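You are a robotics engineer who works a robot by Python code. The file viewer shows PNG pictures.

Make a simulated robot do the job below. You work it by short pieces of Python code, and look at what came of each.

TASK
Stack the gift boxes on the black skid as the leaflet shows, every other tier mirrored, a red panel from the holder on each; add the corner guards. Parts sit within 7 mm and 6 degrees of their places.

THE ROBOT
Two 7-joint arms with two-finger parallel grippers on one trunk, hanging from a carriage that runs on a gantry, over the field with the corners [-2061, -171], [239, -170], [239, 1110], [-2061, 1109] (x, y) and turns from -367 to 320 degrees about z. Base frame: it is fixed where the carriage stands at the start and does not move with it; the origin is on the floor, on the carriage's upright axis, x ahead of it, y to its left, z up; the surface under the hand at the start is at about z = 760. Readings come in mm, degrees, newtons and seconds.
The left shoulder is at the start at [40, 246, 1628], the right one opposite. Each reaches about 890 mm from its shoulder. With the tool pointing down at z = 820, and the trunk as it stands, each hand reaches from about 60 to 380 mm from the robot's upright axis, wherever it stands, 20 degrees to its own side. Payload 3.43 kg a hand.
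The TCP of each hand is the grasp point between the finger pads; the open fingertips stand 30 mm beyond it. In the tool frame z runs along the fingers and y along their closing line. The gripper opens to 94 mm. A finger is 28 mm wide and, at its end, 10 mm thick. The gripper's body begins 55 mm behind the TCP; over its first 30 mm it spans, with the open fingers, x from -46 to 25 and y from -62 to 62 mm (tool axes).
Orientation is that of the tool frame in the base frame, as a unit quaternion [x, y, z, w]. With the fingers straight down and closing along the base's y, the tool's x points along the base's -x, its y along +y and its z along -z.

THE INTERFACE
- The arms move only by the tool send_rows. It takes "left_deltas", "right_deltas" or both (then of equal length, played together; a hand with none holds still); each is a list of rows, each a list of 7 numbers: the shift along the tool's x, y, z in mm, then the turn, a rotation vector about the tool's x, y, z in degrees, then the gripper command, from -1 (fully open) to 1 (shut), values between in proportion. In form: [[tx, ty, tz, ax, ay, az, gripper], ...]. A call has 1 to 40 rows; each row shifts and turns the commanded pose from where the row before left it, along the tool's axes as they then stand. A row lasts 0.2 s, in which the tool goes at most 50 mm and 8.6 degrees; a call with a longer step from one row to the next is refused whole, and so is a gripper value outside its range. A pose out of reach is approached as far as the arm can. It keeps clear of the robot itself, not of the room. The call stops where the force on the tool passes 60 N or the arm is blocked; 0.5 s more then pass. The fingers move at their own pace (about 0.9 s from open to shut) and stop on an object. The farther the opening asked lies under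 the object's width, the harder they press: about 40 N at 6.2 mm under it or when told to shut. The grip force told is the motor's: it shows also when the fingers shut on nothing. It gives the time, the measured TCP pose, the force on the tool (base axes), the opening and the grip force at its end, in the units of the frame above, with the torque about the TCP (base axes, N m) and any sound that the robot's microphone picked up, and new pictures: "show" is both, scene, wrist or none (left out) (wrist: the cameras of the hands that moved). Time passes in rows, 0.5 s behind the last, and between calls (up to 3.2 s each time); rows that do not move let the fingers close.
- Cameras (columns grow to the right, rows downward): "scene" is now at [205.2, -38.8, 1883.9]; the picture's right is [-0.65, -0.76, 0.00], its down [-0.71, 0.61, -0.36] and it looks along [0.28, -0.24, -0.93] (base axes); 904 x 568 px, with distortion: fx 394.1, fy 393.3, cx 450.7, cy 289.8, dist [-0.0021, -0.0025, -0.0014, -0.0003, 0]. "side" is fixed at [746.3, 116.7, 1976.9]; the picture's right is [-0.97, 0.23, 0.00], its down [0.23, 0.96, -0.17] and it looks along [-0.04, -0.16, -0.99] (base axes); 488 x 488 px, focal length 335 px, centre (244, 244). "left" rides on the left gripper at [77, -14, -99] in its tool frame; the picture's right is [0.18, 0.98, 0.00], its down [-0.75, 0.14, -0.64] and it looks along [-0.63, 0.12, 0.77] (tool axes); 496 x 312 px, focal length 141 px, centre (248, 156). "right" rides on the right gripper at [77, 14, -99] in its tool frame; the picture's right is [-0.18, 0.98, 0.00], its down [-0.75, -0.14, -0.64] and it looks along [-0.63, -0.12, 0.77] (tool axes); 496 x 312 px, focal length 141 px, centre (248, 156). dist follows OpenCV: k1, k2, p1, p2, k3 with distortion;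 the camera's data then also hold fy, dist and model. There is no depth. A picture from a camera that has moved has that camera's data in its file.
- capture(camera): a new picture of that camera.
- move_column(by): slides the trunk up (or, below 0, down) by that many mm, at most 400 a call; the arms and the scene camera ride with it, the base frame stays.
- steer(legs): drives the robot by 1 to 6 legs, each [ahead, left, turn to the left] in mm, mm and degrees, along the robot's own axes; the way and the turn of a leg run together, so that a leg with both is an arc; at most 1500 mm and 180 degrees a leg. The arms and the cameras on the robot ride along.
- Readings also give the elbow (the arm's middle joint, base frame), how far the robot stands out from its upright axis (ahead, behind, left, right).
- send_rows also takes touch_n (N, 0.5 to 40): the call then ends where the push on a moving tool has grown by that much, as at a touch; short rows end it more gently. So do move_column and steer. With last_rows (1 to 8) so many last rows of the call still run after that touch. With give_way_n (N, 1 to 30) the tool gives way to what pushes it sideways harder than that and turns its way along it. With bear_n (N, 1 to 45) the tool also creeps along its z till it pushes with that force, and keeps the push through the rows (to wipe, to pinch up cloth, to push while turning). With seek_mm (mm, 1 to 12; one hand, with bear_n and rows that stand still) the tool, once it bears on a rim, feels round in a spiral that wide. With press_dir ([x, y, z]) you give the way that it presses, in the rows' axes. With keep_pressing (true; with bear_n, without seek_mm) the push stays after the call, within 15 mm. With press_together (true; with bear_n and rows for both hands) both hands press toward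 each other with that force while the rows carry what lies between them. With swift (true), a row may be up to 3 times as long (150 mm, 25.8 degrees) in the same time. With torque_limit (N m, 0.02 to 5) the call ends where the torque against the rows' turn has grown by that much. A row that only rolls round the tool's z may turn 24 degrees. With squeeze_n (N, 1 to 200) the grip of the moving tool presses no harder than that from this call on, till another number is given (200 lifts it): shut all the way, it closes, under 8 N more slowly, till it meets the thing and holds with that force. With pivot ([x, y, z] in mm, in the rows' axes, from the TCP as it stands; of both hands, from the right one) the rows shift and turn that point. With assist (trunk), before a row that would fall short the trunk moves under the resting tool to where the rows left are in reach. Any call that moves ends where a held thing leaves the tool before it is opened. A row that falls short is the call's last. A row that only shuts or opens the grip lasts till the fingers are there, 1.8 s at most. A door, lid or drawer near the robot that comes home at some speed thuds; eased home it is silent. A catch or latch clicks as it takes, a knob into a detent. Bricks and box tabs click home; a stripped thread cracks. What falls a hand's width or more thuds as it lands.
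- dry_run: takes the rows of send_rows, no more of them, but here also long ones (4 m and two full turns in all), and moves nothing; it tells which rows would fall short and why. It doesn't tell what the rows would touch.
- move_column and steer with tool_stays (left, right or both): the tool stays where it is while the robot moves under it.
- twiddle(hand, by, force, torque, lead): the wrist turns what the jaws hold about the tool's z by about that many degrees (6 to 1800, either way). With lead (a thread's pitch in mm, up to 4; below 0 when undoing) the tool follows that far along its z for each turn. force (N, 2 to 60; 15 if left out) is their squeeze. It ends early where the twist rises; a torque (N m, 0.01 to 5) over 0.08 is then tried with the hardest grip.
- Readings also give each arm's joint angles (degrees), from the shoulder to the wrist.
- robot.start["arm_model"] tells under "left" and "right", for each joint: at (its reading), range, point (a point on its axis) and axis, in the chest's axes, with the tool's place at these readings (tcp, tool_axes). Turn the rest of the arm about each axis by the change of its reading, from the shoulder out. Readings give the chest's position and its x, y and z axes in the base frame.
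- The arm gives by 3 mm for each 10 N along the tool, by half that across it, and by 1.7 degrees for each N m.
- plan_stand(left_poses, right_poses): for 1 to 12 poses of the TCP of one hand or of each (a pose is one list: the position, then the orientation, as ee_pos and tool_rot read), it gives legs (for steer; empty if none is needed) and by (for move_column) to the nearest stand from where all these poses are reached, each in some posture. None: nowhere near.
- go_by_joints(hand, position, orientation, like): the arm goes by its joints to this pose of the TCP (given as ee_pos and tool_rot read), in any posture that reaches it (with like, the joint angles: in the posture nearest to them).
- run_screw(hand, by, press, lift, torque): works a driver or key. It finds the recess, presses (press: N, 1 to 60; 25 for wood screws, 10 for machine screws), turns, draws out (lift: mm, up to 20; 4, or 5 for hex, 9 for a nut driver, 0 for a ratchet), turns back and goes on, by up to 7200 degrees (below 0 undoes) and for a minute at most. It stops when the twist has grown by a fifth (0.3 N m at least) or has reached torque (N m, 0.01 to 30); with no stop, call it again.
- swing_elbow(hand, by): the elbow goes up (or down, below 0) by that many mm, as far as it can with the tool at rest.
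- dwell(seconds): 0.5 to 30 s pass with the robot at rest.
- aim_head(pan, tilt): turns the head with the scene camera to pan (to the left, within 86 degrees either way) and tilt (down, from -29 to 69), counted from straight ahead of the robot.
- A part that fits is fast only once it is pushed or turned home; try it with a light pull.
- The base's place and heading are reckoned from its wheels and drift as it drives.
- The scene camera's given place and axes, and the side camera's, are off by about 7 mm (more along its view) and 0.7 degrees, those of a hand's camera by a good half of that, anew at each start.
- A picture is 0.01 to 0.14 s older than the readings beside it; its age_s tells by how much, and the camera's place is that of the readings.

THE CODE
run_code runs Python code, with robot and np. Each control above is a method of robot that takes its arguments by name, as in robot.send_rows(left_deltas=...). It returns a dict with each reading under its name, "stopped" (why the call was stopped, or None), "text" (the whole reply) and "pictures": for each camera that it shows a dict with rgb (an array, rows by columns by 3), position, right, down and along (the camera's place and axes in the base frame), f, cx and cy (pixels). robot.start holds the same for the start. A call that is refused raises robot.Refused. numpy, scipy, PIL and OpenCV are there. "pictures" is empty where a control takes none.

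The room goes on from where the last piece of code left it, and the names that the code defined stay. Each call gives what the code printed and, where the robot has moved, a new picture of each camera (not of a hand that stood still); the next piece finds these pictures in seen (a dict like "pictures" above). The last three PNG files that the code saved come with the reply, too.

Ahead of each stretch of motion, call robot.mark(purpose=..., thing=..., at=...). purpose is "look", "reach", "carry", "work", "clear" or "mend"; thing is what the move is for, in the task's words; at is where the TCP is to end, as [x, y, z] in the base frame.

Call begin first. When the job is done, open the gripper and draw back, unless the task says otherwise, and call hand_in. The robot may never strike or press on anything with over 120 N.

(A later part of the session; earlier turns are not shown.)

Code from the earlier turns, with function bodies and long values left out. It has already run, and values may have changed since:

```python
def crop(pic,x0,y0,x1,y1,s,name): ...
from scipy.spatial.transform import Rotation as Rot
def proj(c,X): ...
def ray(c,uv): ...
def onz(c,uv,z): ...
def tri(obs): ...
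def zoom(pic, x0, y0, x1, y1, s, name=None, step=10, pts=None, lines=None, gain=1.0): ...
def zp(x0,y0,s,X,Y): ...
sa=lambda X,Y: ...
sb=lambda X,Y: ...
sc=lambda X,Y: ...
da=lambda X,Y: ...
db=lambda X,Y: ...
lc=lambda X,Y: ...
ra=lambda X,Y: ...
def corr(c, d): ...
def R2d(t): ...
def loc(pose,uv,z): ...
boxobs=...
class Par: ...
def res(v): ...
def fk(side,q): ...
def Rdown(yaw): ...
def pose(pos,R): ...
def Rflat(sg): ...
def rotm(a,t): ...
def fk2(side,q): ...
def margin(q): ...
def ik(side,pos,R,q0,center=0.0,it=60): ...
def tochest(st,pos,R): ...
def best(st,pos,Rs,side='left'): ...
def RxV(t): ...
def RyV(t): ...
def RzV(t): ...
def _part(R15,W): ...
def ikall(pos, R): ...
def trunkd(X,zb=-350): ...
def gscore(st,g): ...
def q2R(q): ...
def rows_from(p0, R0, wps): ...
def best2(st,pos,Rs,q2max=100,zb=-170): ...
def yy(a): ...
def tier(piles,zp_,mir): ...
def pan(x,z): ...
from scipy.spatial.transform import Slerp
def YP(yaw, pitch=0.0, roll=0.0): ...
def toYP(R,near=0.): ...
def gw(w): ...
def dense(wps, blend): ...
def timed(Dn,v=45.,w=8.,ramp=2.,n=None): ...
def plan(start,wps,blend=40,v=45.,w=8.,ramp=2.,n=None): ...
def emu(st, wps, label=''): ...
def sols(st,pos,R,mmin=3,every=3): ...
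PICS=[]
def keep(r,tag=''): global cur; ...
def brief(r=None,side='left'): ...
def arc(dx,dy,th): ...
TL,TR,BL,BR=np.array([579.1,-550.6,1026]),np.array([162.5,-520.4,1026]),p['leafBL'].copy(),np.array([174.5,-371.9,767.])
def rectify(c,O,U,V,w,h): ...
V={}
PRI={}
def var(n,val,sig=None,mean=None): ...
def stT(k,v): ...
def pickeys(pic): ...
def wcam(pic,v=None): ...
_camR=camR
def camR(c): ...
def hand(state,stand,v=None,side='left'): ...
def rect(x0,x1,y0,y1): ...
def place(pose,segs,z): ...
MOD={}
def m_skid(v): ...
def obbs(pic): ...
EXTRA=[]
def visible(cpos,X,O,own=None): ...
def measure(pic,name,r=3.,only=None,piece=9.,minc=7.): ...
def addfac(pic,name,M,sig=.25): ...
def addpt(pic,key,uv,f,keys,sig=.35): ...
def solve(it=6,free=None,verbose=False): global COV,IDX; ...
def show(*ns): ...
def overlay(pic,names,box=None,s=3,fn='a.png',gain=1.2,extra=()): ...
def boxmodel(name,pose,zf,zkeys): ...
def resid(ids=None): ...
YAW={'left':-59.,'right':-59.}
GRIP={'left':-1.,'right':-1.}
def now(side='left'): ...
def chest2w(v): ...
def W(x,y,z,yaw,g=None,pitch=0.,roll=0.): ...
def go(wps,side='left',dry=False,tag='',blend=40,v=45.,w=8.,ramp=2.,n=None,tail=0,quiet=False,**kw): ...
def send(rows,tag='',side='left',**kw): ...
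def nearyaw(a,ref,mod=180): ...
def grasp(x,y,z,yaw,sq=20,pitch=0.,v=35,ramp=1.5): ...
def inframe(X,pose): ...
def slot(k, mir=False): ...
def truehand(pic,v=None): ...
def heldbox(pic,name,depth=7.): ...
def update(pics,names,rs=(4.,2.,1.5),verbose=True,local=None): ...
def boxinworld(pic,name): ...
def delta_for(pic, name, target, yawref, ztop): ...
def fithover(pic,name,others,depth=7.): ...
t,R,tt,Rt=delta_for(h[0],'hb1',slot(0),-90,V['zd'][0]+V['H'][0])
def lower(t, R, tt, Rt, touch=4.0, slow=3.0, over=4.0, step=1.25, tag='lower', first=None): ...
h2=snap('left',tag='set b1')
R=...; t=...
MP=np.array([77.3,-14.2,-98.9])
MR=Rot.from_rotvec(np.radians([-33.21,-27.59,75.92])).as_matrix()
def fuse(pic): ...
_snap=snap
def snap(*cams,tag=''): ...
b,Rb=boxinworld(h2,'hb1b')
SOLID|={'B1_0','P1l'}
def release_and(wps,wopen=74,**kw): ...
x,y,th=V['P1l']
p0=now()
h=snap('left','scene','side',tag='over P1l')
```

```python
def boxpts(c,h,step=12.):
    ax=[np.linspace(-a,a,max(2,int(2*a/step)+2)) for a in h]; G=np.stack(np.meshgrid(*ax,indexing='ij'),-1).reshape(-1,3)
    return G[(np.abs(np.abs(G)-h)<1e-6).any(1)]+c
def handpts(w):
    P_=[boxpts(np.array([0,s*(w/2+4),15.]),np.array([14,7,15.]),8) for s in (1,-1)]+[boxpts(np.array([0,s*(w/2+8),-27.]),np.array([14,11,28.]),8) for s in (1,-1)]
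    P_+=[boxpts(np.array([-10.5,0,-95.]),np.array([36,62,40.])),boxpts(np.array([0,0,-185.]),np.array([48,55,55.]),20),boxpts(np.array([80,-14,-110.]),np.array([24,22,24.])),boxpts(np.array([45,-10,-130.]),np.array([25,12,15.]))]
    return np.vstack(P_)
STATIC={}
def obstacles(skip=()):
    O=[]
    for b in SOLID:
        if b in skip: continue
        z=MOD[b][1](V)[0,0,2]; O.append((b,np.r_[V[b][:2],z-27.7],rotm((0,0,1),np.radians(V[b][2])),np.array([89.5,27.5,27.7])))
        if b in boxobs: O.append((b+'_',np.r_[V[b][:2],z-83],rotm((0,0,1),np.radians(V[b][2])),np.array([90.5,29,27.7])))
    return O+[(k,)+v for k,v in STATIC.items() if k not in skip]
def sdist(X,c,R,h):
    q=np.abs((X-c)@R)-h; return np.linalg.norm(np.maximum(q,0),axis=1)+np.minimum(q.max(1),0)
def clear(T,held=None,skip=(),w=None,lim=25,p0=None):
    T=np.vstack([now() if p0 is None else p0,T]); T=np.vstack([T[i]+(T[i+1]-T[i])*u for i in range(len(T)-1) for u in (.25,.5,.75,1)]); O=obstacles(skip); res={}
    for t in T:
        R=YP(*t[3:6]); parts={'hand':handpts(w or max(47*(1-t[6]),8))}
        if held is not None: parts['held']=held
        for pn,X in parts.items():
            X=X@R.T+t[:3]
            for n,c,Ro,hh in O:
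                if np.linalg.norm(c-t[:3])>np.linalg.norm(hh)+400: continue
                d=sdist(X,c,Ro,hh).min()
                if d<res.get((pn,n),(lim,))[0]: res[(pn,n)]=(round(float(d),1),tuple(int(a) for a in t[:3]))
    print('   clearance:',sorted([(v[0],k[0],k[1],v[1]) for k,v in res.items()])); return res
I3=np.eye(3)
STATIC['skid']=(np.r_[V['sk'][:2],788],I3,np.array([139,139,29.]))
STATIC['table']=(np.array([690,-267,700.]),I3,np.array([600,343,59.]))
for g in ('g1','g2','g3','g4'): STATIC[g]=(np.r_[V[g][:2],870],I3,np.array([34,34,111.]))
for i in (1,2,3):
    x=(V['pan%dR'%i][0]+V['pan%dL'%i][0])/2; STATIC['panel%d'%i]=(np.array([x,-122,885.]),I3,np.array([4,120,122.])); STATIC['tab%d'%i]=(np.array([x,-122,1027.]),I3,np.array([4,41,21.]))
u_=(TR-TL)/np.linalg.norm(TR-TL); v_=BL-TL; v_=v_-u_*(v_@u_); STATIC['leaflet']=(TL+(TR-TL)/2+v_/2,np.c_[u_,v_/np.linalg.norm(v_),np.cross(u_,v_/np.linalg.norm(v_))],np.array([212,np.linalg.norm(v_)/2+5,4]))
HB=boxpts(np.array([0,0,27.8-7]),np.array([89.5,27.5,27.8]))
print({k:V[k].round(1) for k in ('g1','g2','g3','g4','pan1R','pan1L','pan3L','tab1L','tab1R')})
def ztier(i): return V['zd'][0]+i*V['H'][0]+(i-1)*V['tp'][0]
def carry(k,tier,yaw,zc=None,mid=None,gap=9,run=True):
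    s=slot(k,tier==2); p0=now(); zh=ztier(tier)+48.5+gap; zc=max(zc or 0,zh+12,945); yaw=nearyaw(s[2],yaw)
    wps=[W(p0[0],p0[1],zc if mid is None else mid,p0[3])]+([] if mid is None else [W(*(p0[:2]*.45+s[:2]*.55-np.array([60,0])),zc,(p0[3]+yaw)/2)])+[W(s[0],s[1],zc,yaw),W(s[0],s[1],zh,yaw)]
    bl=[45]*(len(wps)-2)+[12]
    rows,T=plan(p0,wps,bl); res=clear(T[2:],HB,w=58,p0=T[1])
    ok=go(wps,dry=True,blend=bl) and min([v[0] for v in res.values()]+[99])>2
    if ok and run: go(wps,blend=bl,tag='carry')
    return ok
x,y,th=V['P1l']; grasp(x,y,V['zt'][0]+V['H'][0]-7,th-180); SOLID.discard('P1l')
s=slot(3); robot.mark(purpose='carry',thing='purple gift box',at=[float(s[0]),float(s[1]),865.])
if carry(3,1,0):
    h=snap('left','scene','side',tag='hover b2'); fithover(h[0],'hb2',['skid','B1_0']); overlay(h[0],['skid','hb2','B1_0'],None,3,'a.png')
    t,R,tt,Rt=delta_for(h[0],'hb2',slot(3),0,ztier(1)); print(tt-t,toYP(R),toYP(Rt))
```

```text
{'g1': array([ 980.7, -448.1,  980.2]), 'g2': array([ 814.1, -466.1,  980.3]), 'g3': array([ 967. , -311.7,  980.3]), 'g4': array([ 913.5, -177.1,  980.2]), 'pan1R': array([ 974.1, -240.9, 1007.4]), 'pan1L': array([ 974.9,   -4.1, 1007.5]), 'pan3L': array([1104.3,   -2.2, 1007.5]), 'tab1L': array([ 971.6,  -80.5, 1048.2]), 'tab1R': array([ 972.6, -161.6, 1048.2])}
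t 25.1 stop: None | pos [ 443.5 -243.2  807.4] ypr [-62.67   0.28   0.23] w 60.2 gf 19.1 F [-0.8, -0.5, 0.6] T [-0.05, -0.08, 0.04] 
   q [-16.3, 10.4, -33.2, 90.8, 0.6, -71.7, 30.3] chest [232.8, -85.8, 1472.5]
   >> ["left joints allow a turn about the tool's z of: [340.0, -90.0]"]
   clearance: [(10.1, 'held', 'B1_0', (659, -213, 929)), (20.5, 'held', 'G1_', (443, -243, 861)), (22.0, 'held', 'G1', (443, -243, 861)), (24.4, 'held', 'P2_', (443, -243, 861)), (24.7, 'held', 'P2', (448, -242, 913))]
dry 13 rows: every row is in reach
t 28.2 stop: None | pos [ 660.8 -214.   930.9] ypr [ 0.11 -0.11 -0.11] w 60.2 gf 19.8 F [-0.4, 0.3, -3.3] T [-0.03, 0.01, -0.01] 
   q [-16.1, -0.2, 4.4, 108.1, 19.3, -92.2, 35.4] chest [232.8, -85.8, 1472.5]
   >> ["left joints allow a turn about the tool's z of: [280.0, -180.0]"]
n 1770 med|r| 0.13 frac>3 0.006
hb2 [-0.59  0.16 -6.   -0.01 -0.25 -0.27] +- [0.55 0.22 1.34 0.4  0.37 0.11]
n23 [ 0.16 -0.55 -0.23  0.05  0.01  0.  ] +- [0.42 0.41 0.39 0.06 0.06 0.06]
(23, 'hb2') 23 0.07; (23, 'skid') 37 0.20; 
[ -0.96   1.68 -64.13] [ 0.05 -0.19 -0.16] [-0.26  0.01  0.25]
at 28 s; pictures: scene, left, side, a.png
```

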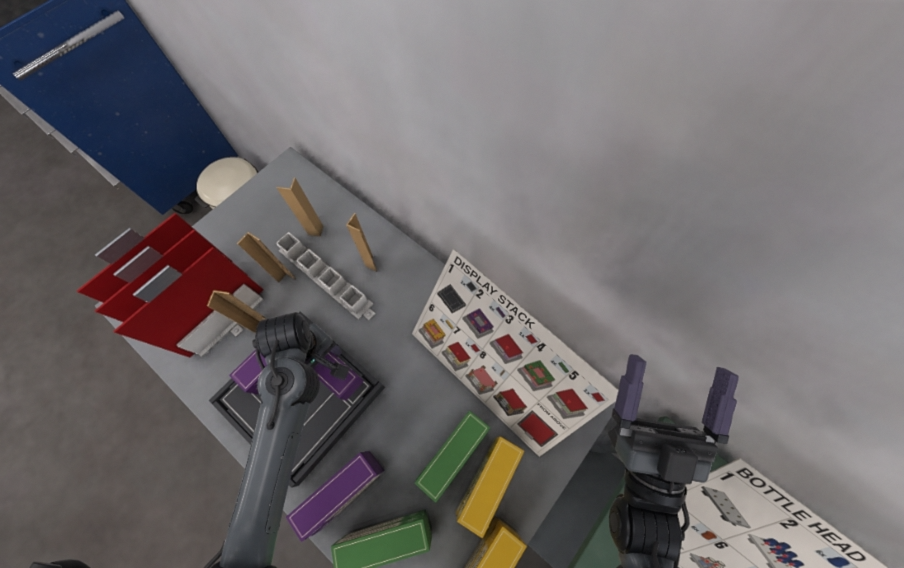

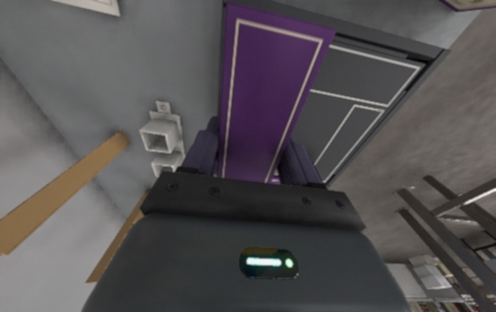

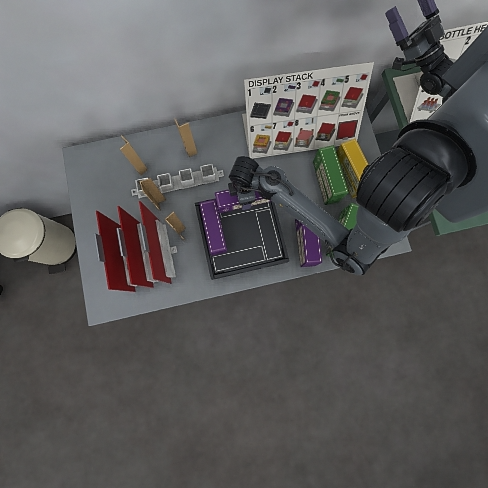

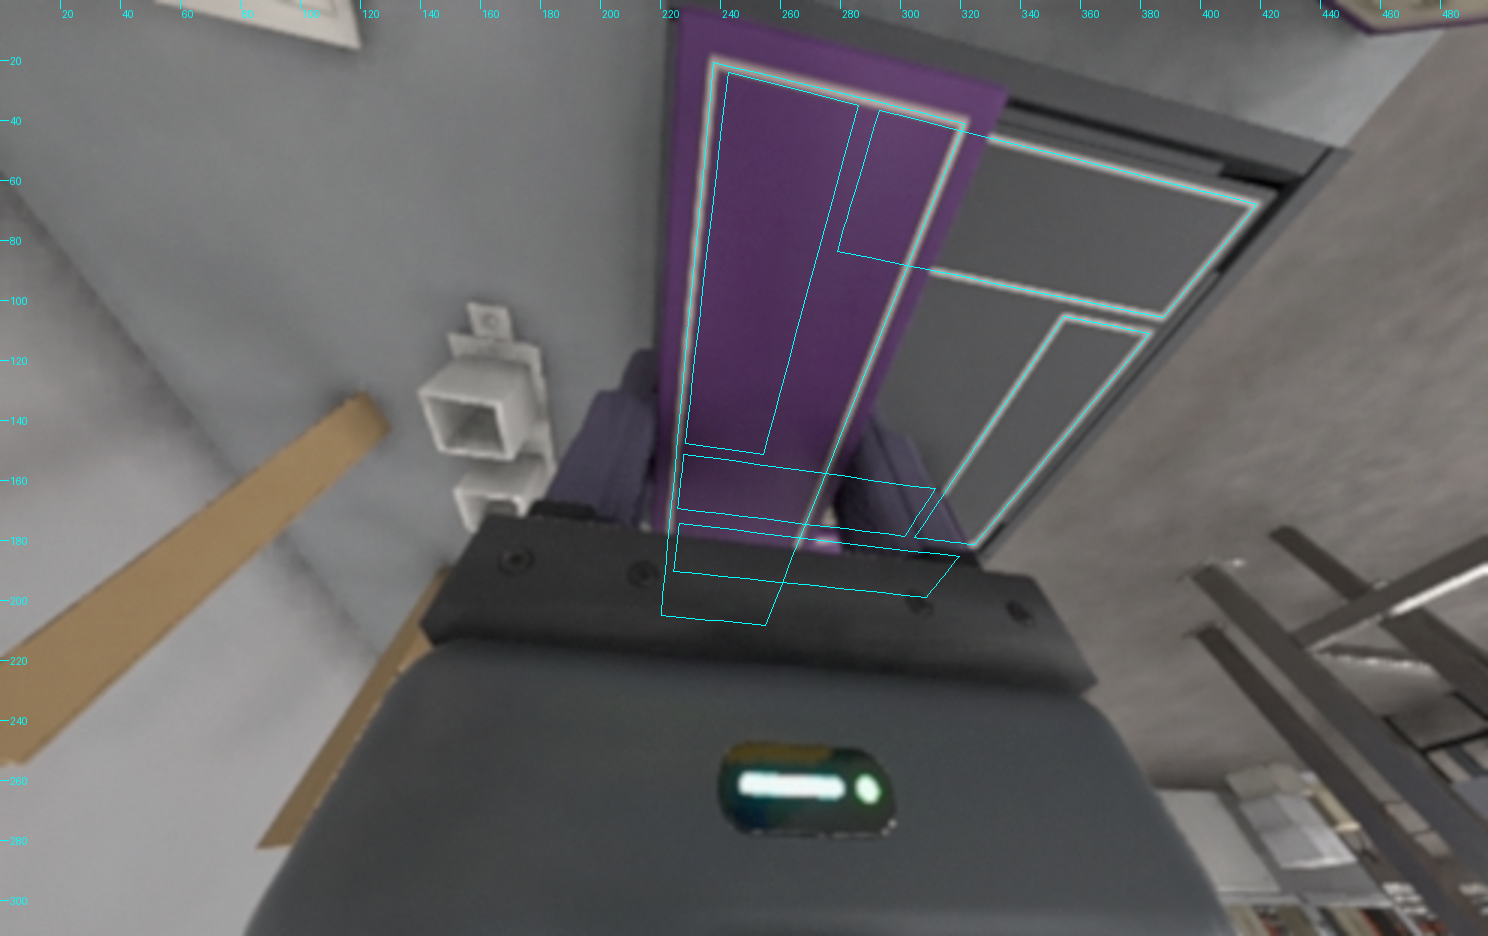

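```python
def setdown(pic,name,k,tier,others):
    s=slot(k,tier==2); t,R,tt,Rt=delta_for(pic,name,s,YAW['left'],ztier(tier)); r=lower(t,R,tt,Rt)
    q=snap('left',tag='set '+name); heldbox(q,name+'b'); V[name+'b']=V[name].copy(); update([q],list(others)+[name+'b'],rs=(4,2.5))
    b,Rb=boxinworld(q,name+'b'); s=slot(k,tier==2); ya=toYP(Rb); print('   box top centre',b,'off by',(b-np.r_[s[:2],ztier(tier)]).round(1),'yaw',round(nearyaw(ya[0],s[2])-s[2],2),'tilt',ya[1:])
    n='B%d_%d'%(tier,k); keys=['zd','H']+(['tp'] if tier>1 else [])
    boxmodel(n,[b[0],b[1],nearyaw(ya[0],s[2])],lambda v:v['zd'][0]+tier*v['H'][0]+(tier-1)*v['tp'][0],keys); PRI[n]=(V[n].copy(),np.array([1.5,1.5,.7]))
    return n,b-np.r_[s[:2],ztier(tier)],q
n,e,q=setdown(h[0],'hb2',3,1,['skid'])
```

```text
t 32.5 stop: stopped in row 18 (left hand): the force on the tool changed by as much as was asked; the commanded pose now lies on the row's line, as far along as the tool got | pos [ 659.3 -210.9  866.3] ypr [0.   0.23 0.23] w 60.2 gf 19.4 F [0.1, 0.5, -3.7] T [-0.02, -0.1, 0.01] 
   q [-14.4, -5.2, 9.3, 97.2, 17.2, -81.8, 31.6] chest [232.7, -85.8, 1472.5]
   >> ["left joints allow a turn about the tool's z of: [340.0, -70.0]", "stopped in row 18 (left hand): the force on the tool changed by as much as was asked; the commanded pose now lies on the row's line, as far along as the tool got"]
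   expected contact z 866.4 now 866.3
n 1834 med|r| 0.13 frac>3 0.006
   box top centre [ 658.88 -210.25  872.92] off by [-0.4  1.7  0.3] yaw 0.21 tilt [ 0.2  -0.03]
at 33 s; pictures: scene, left, side
```

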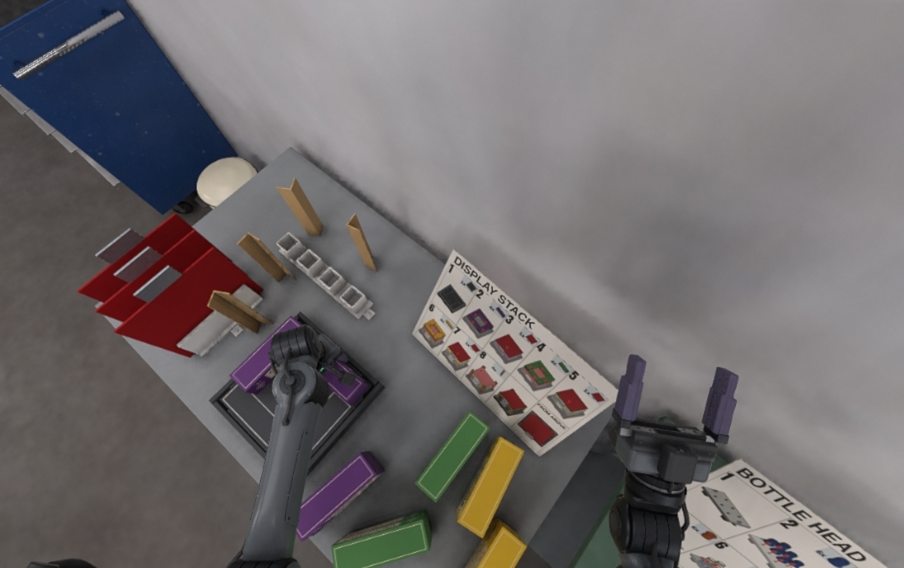

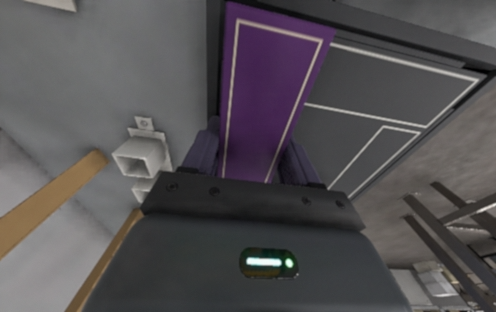

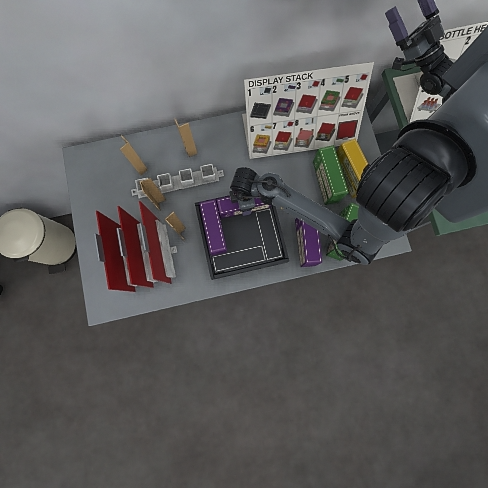

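```python
def next_grasp(pile,ztop,yawref,zc=None,depth=7.,wopen=76,mid=None,run=True):
    x,y,th=V[pile]; p0=now(); yaw=nearyaw(th,yawref); g=gw(wopen); zc=zc or max(p0[2]+62,ztop+62,925)
    wps=[W(p0[0],p0[1],zc,p0[3],g)]+(mid or [])+[W(x,y,zc if mid is None else max(ztop+62,930),yaw,g),W(x,y,ztop-depth,yaw,g)]
    p0[6]=g; rows,T=plan(p0,wps,32); res=clear(T,p0=p0); rows=([[0]*6+[g]] if GRIP['left']>.9 else [])+rows
    d=robot.dry_run(left_deltas=rows)['text']
    if 'every row' not in d or min([v[0] for v in res.values()]+[99])<1.5 or not run: print('NOT RUN',len(rows),d); return False
    YAW['left']=yaw; r=send(rows+[[0]*6+[g],[0]*6+[1.]],'grasp '+pile,squeeze_n=20); SOLID.discard(pile)
    return r['stopped'] is None and 55<r['left_width']<64
EXTRA[:]=[]; SOLID.add(n)
robot.mark(purpose='reach',thing='purple gift box',at=[float(V['P2'][0]),float(V['P2'][1]),864.])
ok=next_grasp('P2',V['zt'][0]+2*V['H'][0],-90)
if ok:
    boxmodel('P2l',V['P2'].copy(),lambda v:v['zt'][0]+v['H'][0],['zt','H'])
    s=slot(1); robot.mark(purpose='carry',thing='purple gift box',at=[float(s[0]),float(s[1]),865.])
    if carry(1,1,0):
        SOLID.add('P2l'); h=snap('left','scene','side',tag='hover b3'); update(h[1:],['skid','B1_0','B1_3','P2l'],rs=(2,2),local='only')
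        fithover(h[0],'hb3',['skid','B1_0','B1_3']); overlay(h[0],['skid','hb3','B1_0','B1_3'],None,3,'a.png'); show('B1_0','B1_3','P2l','sk')
        t,R,tt,Rt=delta_for(h[0],'hb3',slot(1),0,ztier(1)); print(tt-t,toYP(R),toYP(Rt))
```

```text
clearance: [(6.7, 'hand', 'B1_3', (659, -210, 877)), (7.2, 'hand', 'P2', (465, -39, 899)), (19.3, 'hand', 'P2_', (465, -39, 863)), (21.8, 'hand', 'skid', (659, -210, 869))]
t 38.1 stop: None | pos [465.7 -38.7 863.8] ypr [-99.41  -0.09  -0.07] w 60.2 gf 15.4 F [1.7, -1.2, 0.1] T [-0.08, 0.05, 0.01] 
   q [-50.7, 24.5, -18.4, 116.6, -0.5, -61.6, -9.6] chest [233.0, -86.1, 1472.5]
   >> ["left joints allow a turn about the tool's z of: [270.0, -80.0]"]
   clearance: [(9.7, 'held', 'B1_0', (718, -28, 930))]
dry 16 rows: every row is in reach
t 42.8 stop: None | pos [717.5 -28.8 931. ] ypr [0.   0.11 0.  ] w 60.2 gf 20.6 F [0.2, 0.0, -4.2] T [-0.01, 0.0, 0.01] 
   q [-38.0, 47.4, 12.9, 109.0, -68.9, -41.0, 140.5] chest [232.6, -85.8, 1472.1]
   >> ["left joints allow a turn about the tool's z of: [330.0, -40.0]"]
n 2012 med|r| 0.13 frac>3 0.005
hb3 [-0.12 -0.17 -7.03  0.01  0.12  0.01] +- [0.38 0.18 1.16 0.4  0.36 0.11]
n27 [ 0.02 -0.35 -0.12 -0.01 -0.02  0.02] +- [0.37 0.35 0.32 0.06 0.06 0.06]
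(27, 'hb3') 23 0.03; (27, 'skid') 3 0.05; (27, 'B1_0') 18 0.28; (27, 'B1_3') 20 0.53; 
B1_0 [ 781.32 -149.44   89.95] +- [0.4  0.4  0.13]
B1_3 [ 659.05 -210.23  360.09] +- [0.38 0.34 0.13]
P2l [465.46 -39.    81.99] +- [0.39 0.49 0.17]
sk [ 688.93 -120.23   -0.01] +- [0.33 0.33 0.06]
[  1.43   0.56 -64.82] [-0.01  0.11 -0.05] [ 0.   -0.01 -0.12]
at 43 s; pictures: scene, left, side, a.png
```

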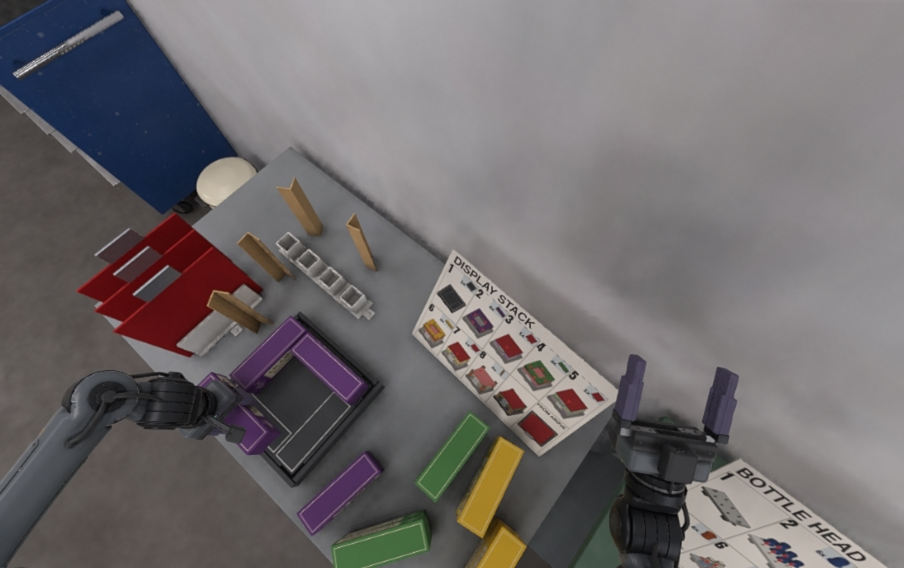

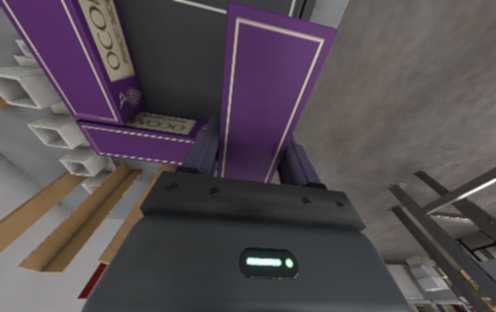

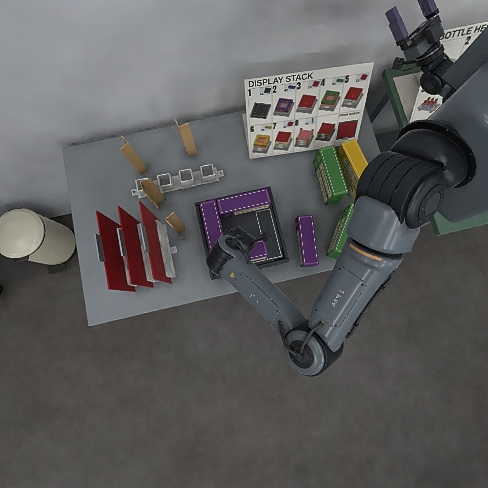

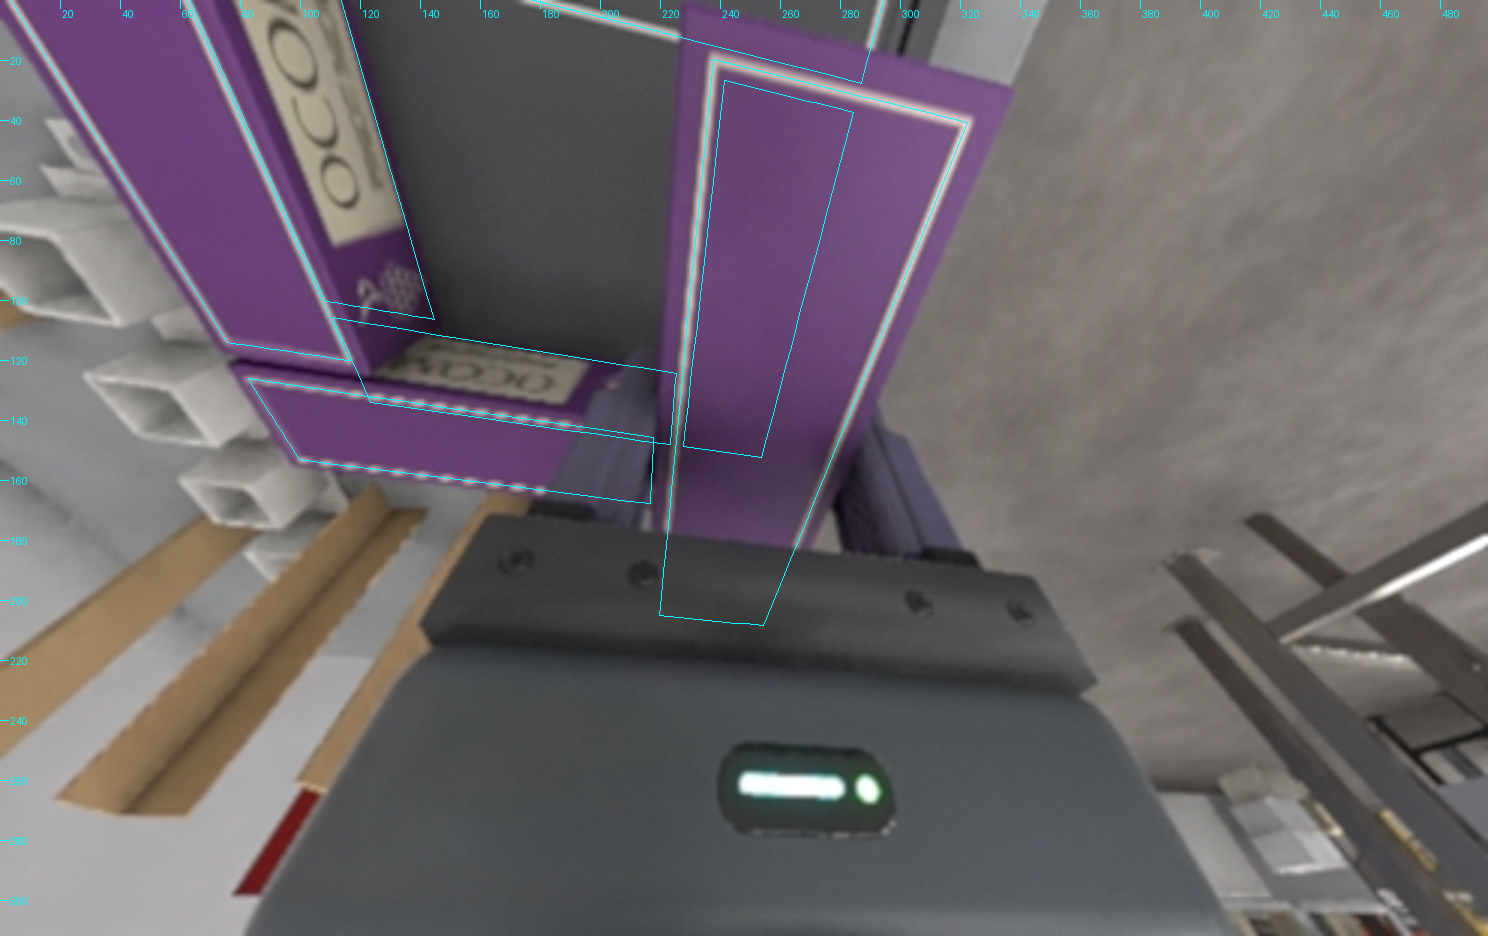

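```python
n,e,q=setdown(h[0],'hb3',1,1,['skid','B1_0','B1_3'])
if np.abs(e).max()<2.5:
    EXTRA[:]=[]; SOLID.add(n)
    robot.mark(purpose='reach',thing='purple gift box',at=[float(V['P2l'][0]),float(V['P2l'][1]),808.])
    ok=next_grasp('P2l',V['zt'][0]+V['H'][0],-90)
    if ok:
        s=slot(2); robot.mark(purpose='carry',thing='purple gift box',at=[float(s[0]),float(s[1]),865.])
        if carry(2,1,-90):
            h=snap('left','scene','side',tag='hover b4'); T1=['B1_0','B1_3','B1_1']; update(h[1:],['skid']+T1,rs=(2,2),local='only')
            fithover(h[0],'hb4',['skid']+T1); overlay(h[0],['skid','hb4']+T1,None,3,'a.png'); show(*T1,'sk'); print([slot(k) for k in (0,3,1,2)])
            t,R,tt,Rt=delta_for(h[0],'hb4',slot(2),-90,ztier(1)); print(tt-t,toYP(R),toYP(Rt))
```

```text
t 46.7 stop: stopped in row 17 (left hand): the force on the tool changed by as much as was asked; the commanded pose now lies on the row's line, as far along as the tool got | pos [718.5 -27.1 866.5] ypr [ 0.   -0.11 -0.11] w 60.2 gf 20.7 F [-0.2, -0.3, -4.1] T [0.02, 0.02, -0.03] 
   q [-33.1, 43.4, 5.1, 97.6, -56.7, -42.1, 126.8] chest [231.7, -86.1, 1471.4]
   >> ["left joints allow a turn about the tool's z of: [330.0, -140.0]", "stopped in row 17 (left hand): the force on the tool changed by as much as was asked; the commanded pose now lies on the row's line, as far along as the tool got"]
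   expected contact z 865.6 now 866.5
n 2065 med|r| 0.13 frac>3 0.005
   box top centre [718.56 -27.6  872.73] off by [0.1 0.8 0.2] yaw -0.07 tilt [-0.05 -0.02]
   clearance: [(6.9, 'hand', 'B1_1', (718, -27, 869)), (7.5, 'hand', 'P2l', (465, -38, 808)), (18.8, 'hand', 'G2', (465, -38, 816)), (19.1, 'hand', 'table', (465, -38, 808)), (21.3, 'hand', 'B1_0', (718, -27, 874)), (22.1, 'hand', 'skid', (718, -27, 869))]
t 52.4 stop: None | pos [466.3 -40.5 808.4] ypr [-97.86   0.11   0.4 ] w 60.2 gf 16.1 F [-1.3, 0.2, -0.4] T [-0.01, -0.07, 0.01] 
   q [-26.4, 44.0, -48.5, 104.9, -8.4, -55.1, 29.4] chest [231.8, -86.0, 1471.5]
   >> ["left joints allow a turn about the tool's z of: [270.0, -160.0]"]
   clearance: [(9.3, 'held', 'B1_3', (597, -90, 930)), (9.9, 'held', 'B1_1', (597, -90, 930))]
dry 9 rows: every row is in reach
t 54.7 stop: None | pos [597.6 -89.4 930.8] ypr [-90.33   0.4   -0.24] w 60.2 gf 19.3 F [-0.3, -0.1, -4.2] T [0.01, 0.0, 0.03] 
   q [-27.6, 47.8, -11.5, 119.5, -68.2, -53.3, 70.2] chest [231.7, -86.1, 1471.9]
   >> ["left joints allow a turn about the tool's z of: [260.0, -110.0]"]
n 2193 med|r| 0.13 frac>3 0.005
hb4 [ 1.32 -0.15 -6.25  0.01 -0.26  0.  ] +- [0.32 0.16 1.04 0.4  0.37 0.1 ]
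n31 [-0.05  0.1   0.25 -0.01 -0.    0.02] +- [0.38 0.33 0.36 0.06 0.06 0.06]
(31, 'hb4') 23 0.03; (31, 'B1_0') 19 0.39; (31, 'B1_1') 21 0.11; 
B1_0 [ 781.4  -149.21   89.98] +- [0.34 0.34 0.1 ]
B1_3 [ 658.97 -210.09  360.09] +- [0.32 0.29 0.11]
B1_1 [718.65 -27.5  179.92] +- [0.41 0.34 0.11]
sk [ 688.96 -119.99    0.01] +- [0.28 0.27 0.06]
[array([ 780.6 , -149.56,   90.01]), array([ 659.4 , -211.63,  360.01]), array([718.53, -28.35, 180.01]), array([597.32, -90.43, 270.01])]
[  0.34  -2.53 -63.65] [-90.35   0.32  -0.28] [-89.99  -0.01   0.26]
at 55 s; pictures: scene, left, side, a.png
```

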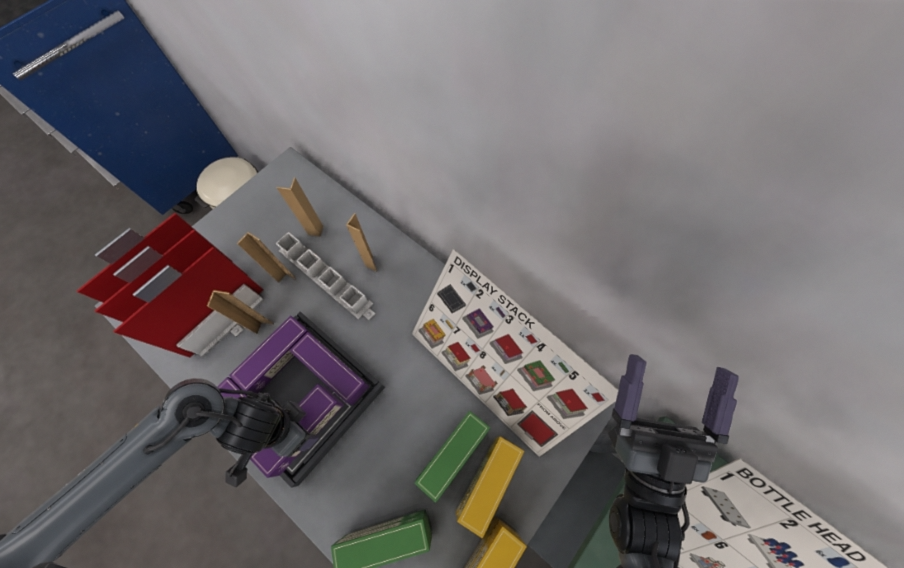

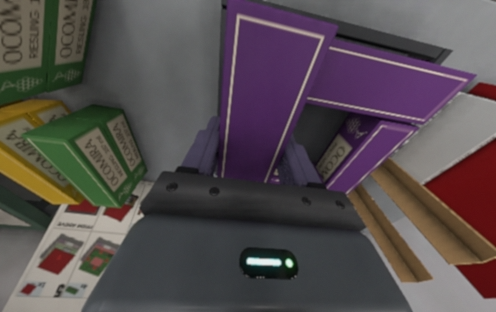

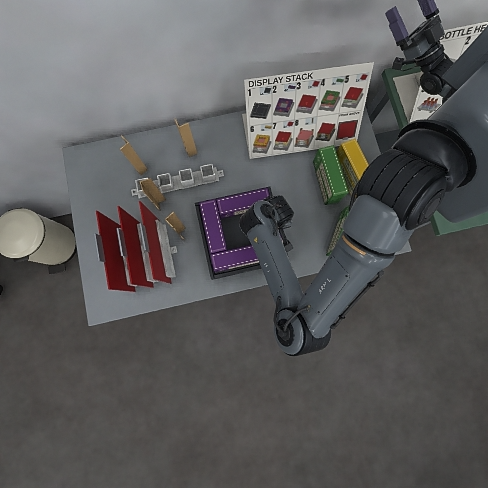

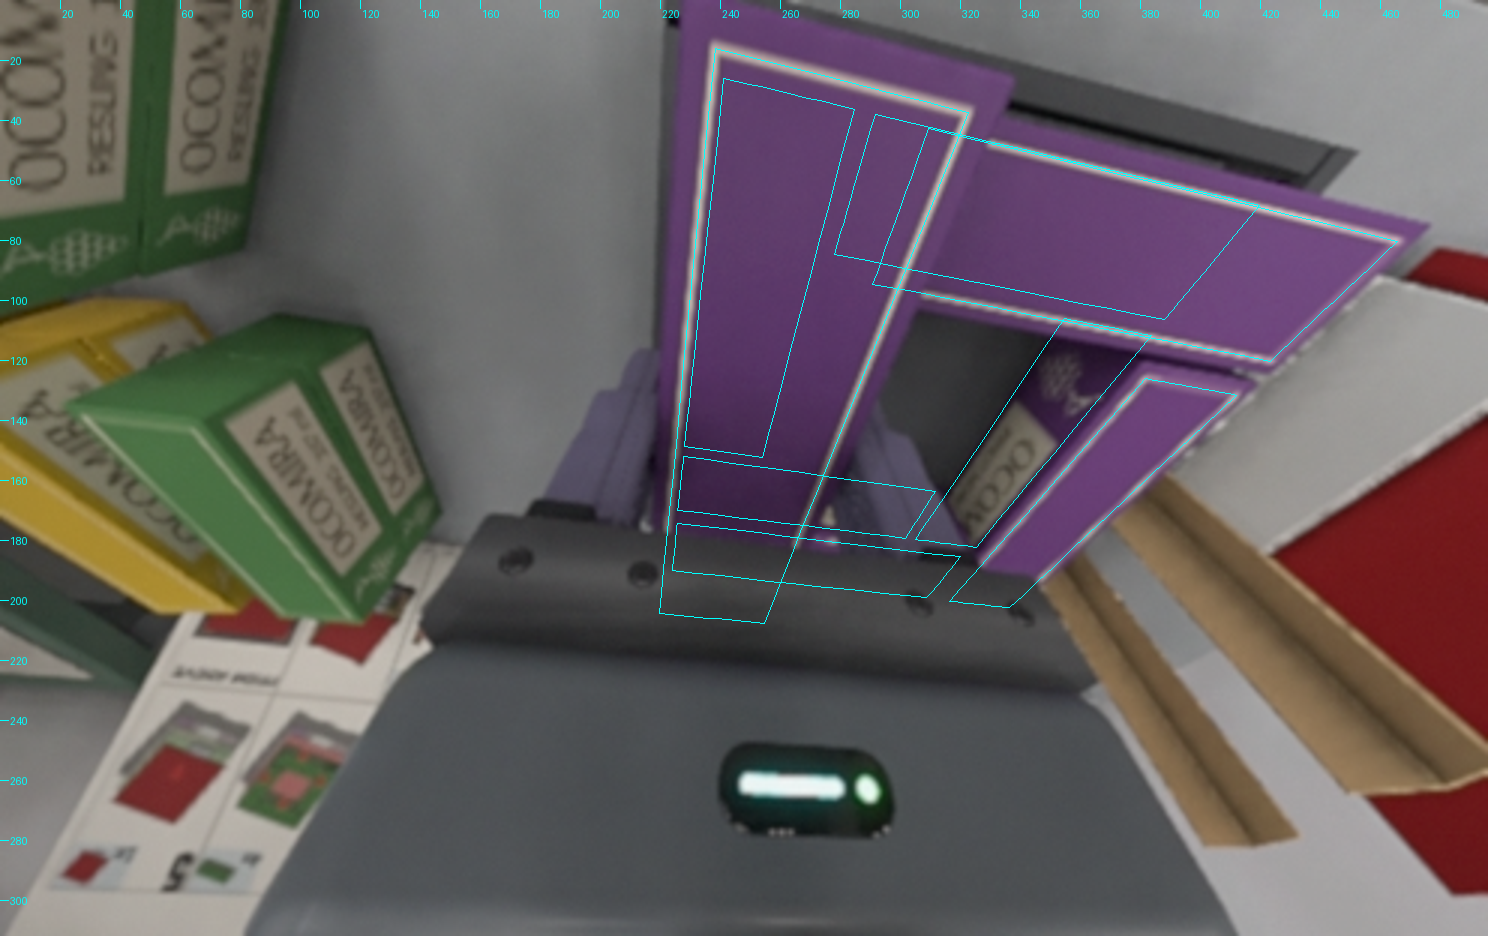

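```python
def setdown(pic,name,k,tier,others,off=(0,0)):
    s=slot(k,tier==2)+np.r_[off,0]; t,R,tt,Rt=delta_for(pic,name,s,YAW['left'],ztier(tier)); r=lower(t,R,tt,Rt)
    q=snap('left',tag='set '+name); heldbox(q,name+'b'); V[name+'b']=V[name].copy(); update([q],list(others)+[name+'b'],rs=(4,2.5))
    b,Rb=boxinworld(q,name+'b'); s=slot(k,tier==2); ya=toYP(Rb); print('   box top centre',b,'off by',(b-np.r_[s[:2],ztier(tier)]).round(1),'yaw',round(nearyaw(ya[0],s[2])-s[2],2),'tilt',ya[1:])
    n='B%d_%d'%(tier,k); keys=['zd','H']+(['tp'] if tier>1 else [])
    boxmodel(n,[b[0],b[1],nearyaw(ya[0],s[2])],lambda v:v['zd'][0]+tier*v['H'][0]+(tier-1)*v['tp'][0],keys); PRI[n]=(V[n].copy(),np.array([1.5,1.5,.7]))
    return n,b-np.r_[s[:2],ztier(tier)],q
n,e,q=setdown(h[0],'hb4',2,1,T1,off=(0,.7))
sc_=snap('scene',tag='b4 set')
zoom(sc_,70,200,280,370,7,'a.png',gain=1.3)
zoom(PICS[16],300,0,496,312,4.5,'b.png',gain=1.3)
zoom(PICS[8],330,110,496,290,8,'c.png',gain=1.3)
```

```text
t 58.6 stop: stopped in row 17 (left hand): the force on the tool changed by as much as was asked; the commanded pose now lies on the row's line, as far along as the tool got | pos [597.7 -90.7 867.4] ypr [-89.92  -0.08   0.08] w 60.2 gf 20.0 F [-0.6, 0.8, -3.1] T [0.01, 0.0, 0.0] 
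   q [-26.2, 44.6, -18.2, 108.4, -50.3, -53.3, 53.4] chest [231.7, -86.0, 1471.8]
   >> ["left joints allow a turn about the tool's z of: [250.0, -200.0]", "stopped in row 17 (left hand): the force on the tool changed by as much as was asked; the commanded pose now lies on the row's line, as far along as the tool got"]
   expected contact z 866.4 now 867.4
n 2256 med|r| 0.13 frac>3 0.005
   box top centre [596.89 -88.59 872.76] off by [-0.5  1.9  0. ] yaw 0.13 tilt [-0.08 -0.01]
at 59 s; pictures: scene, left, side, a.png, b.png, c.png
```

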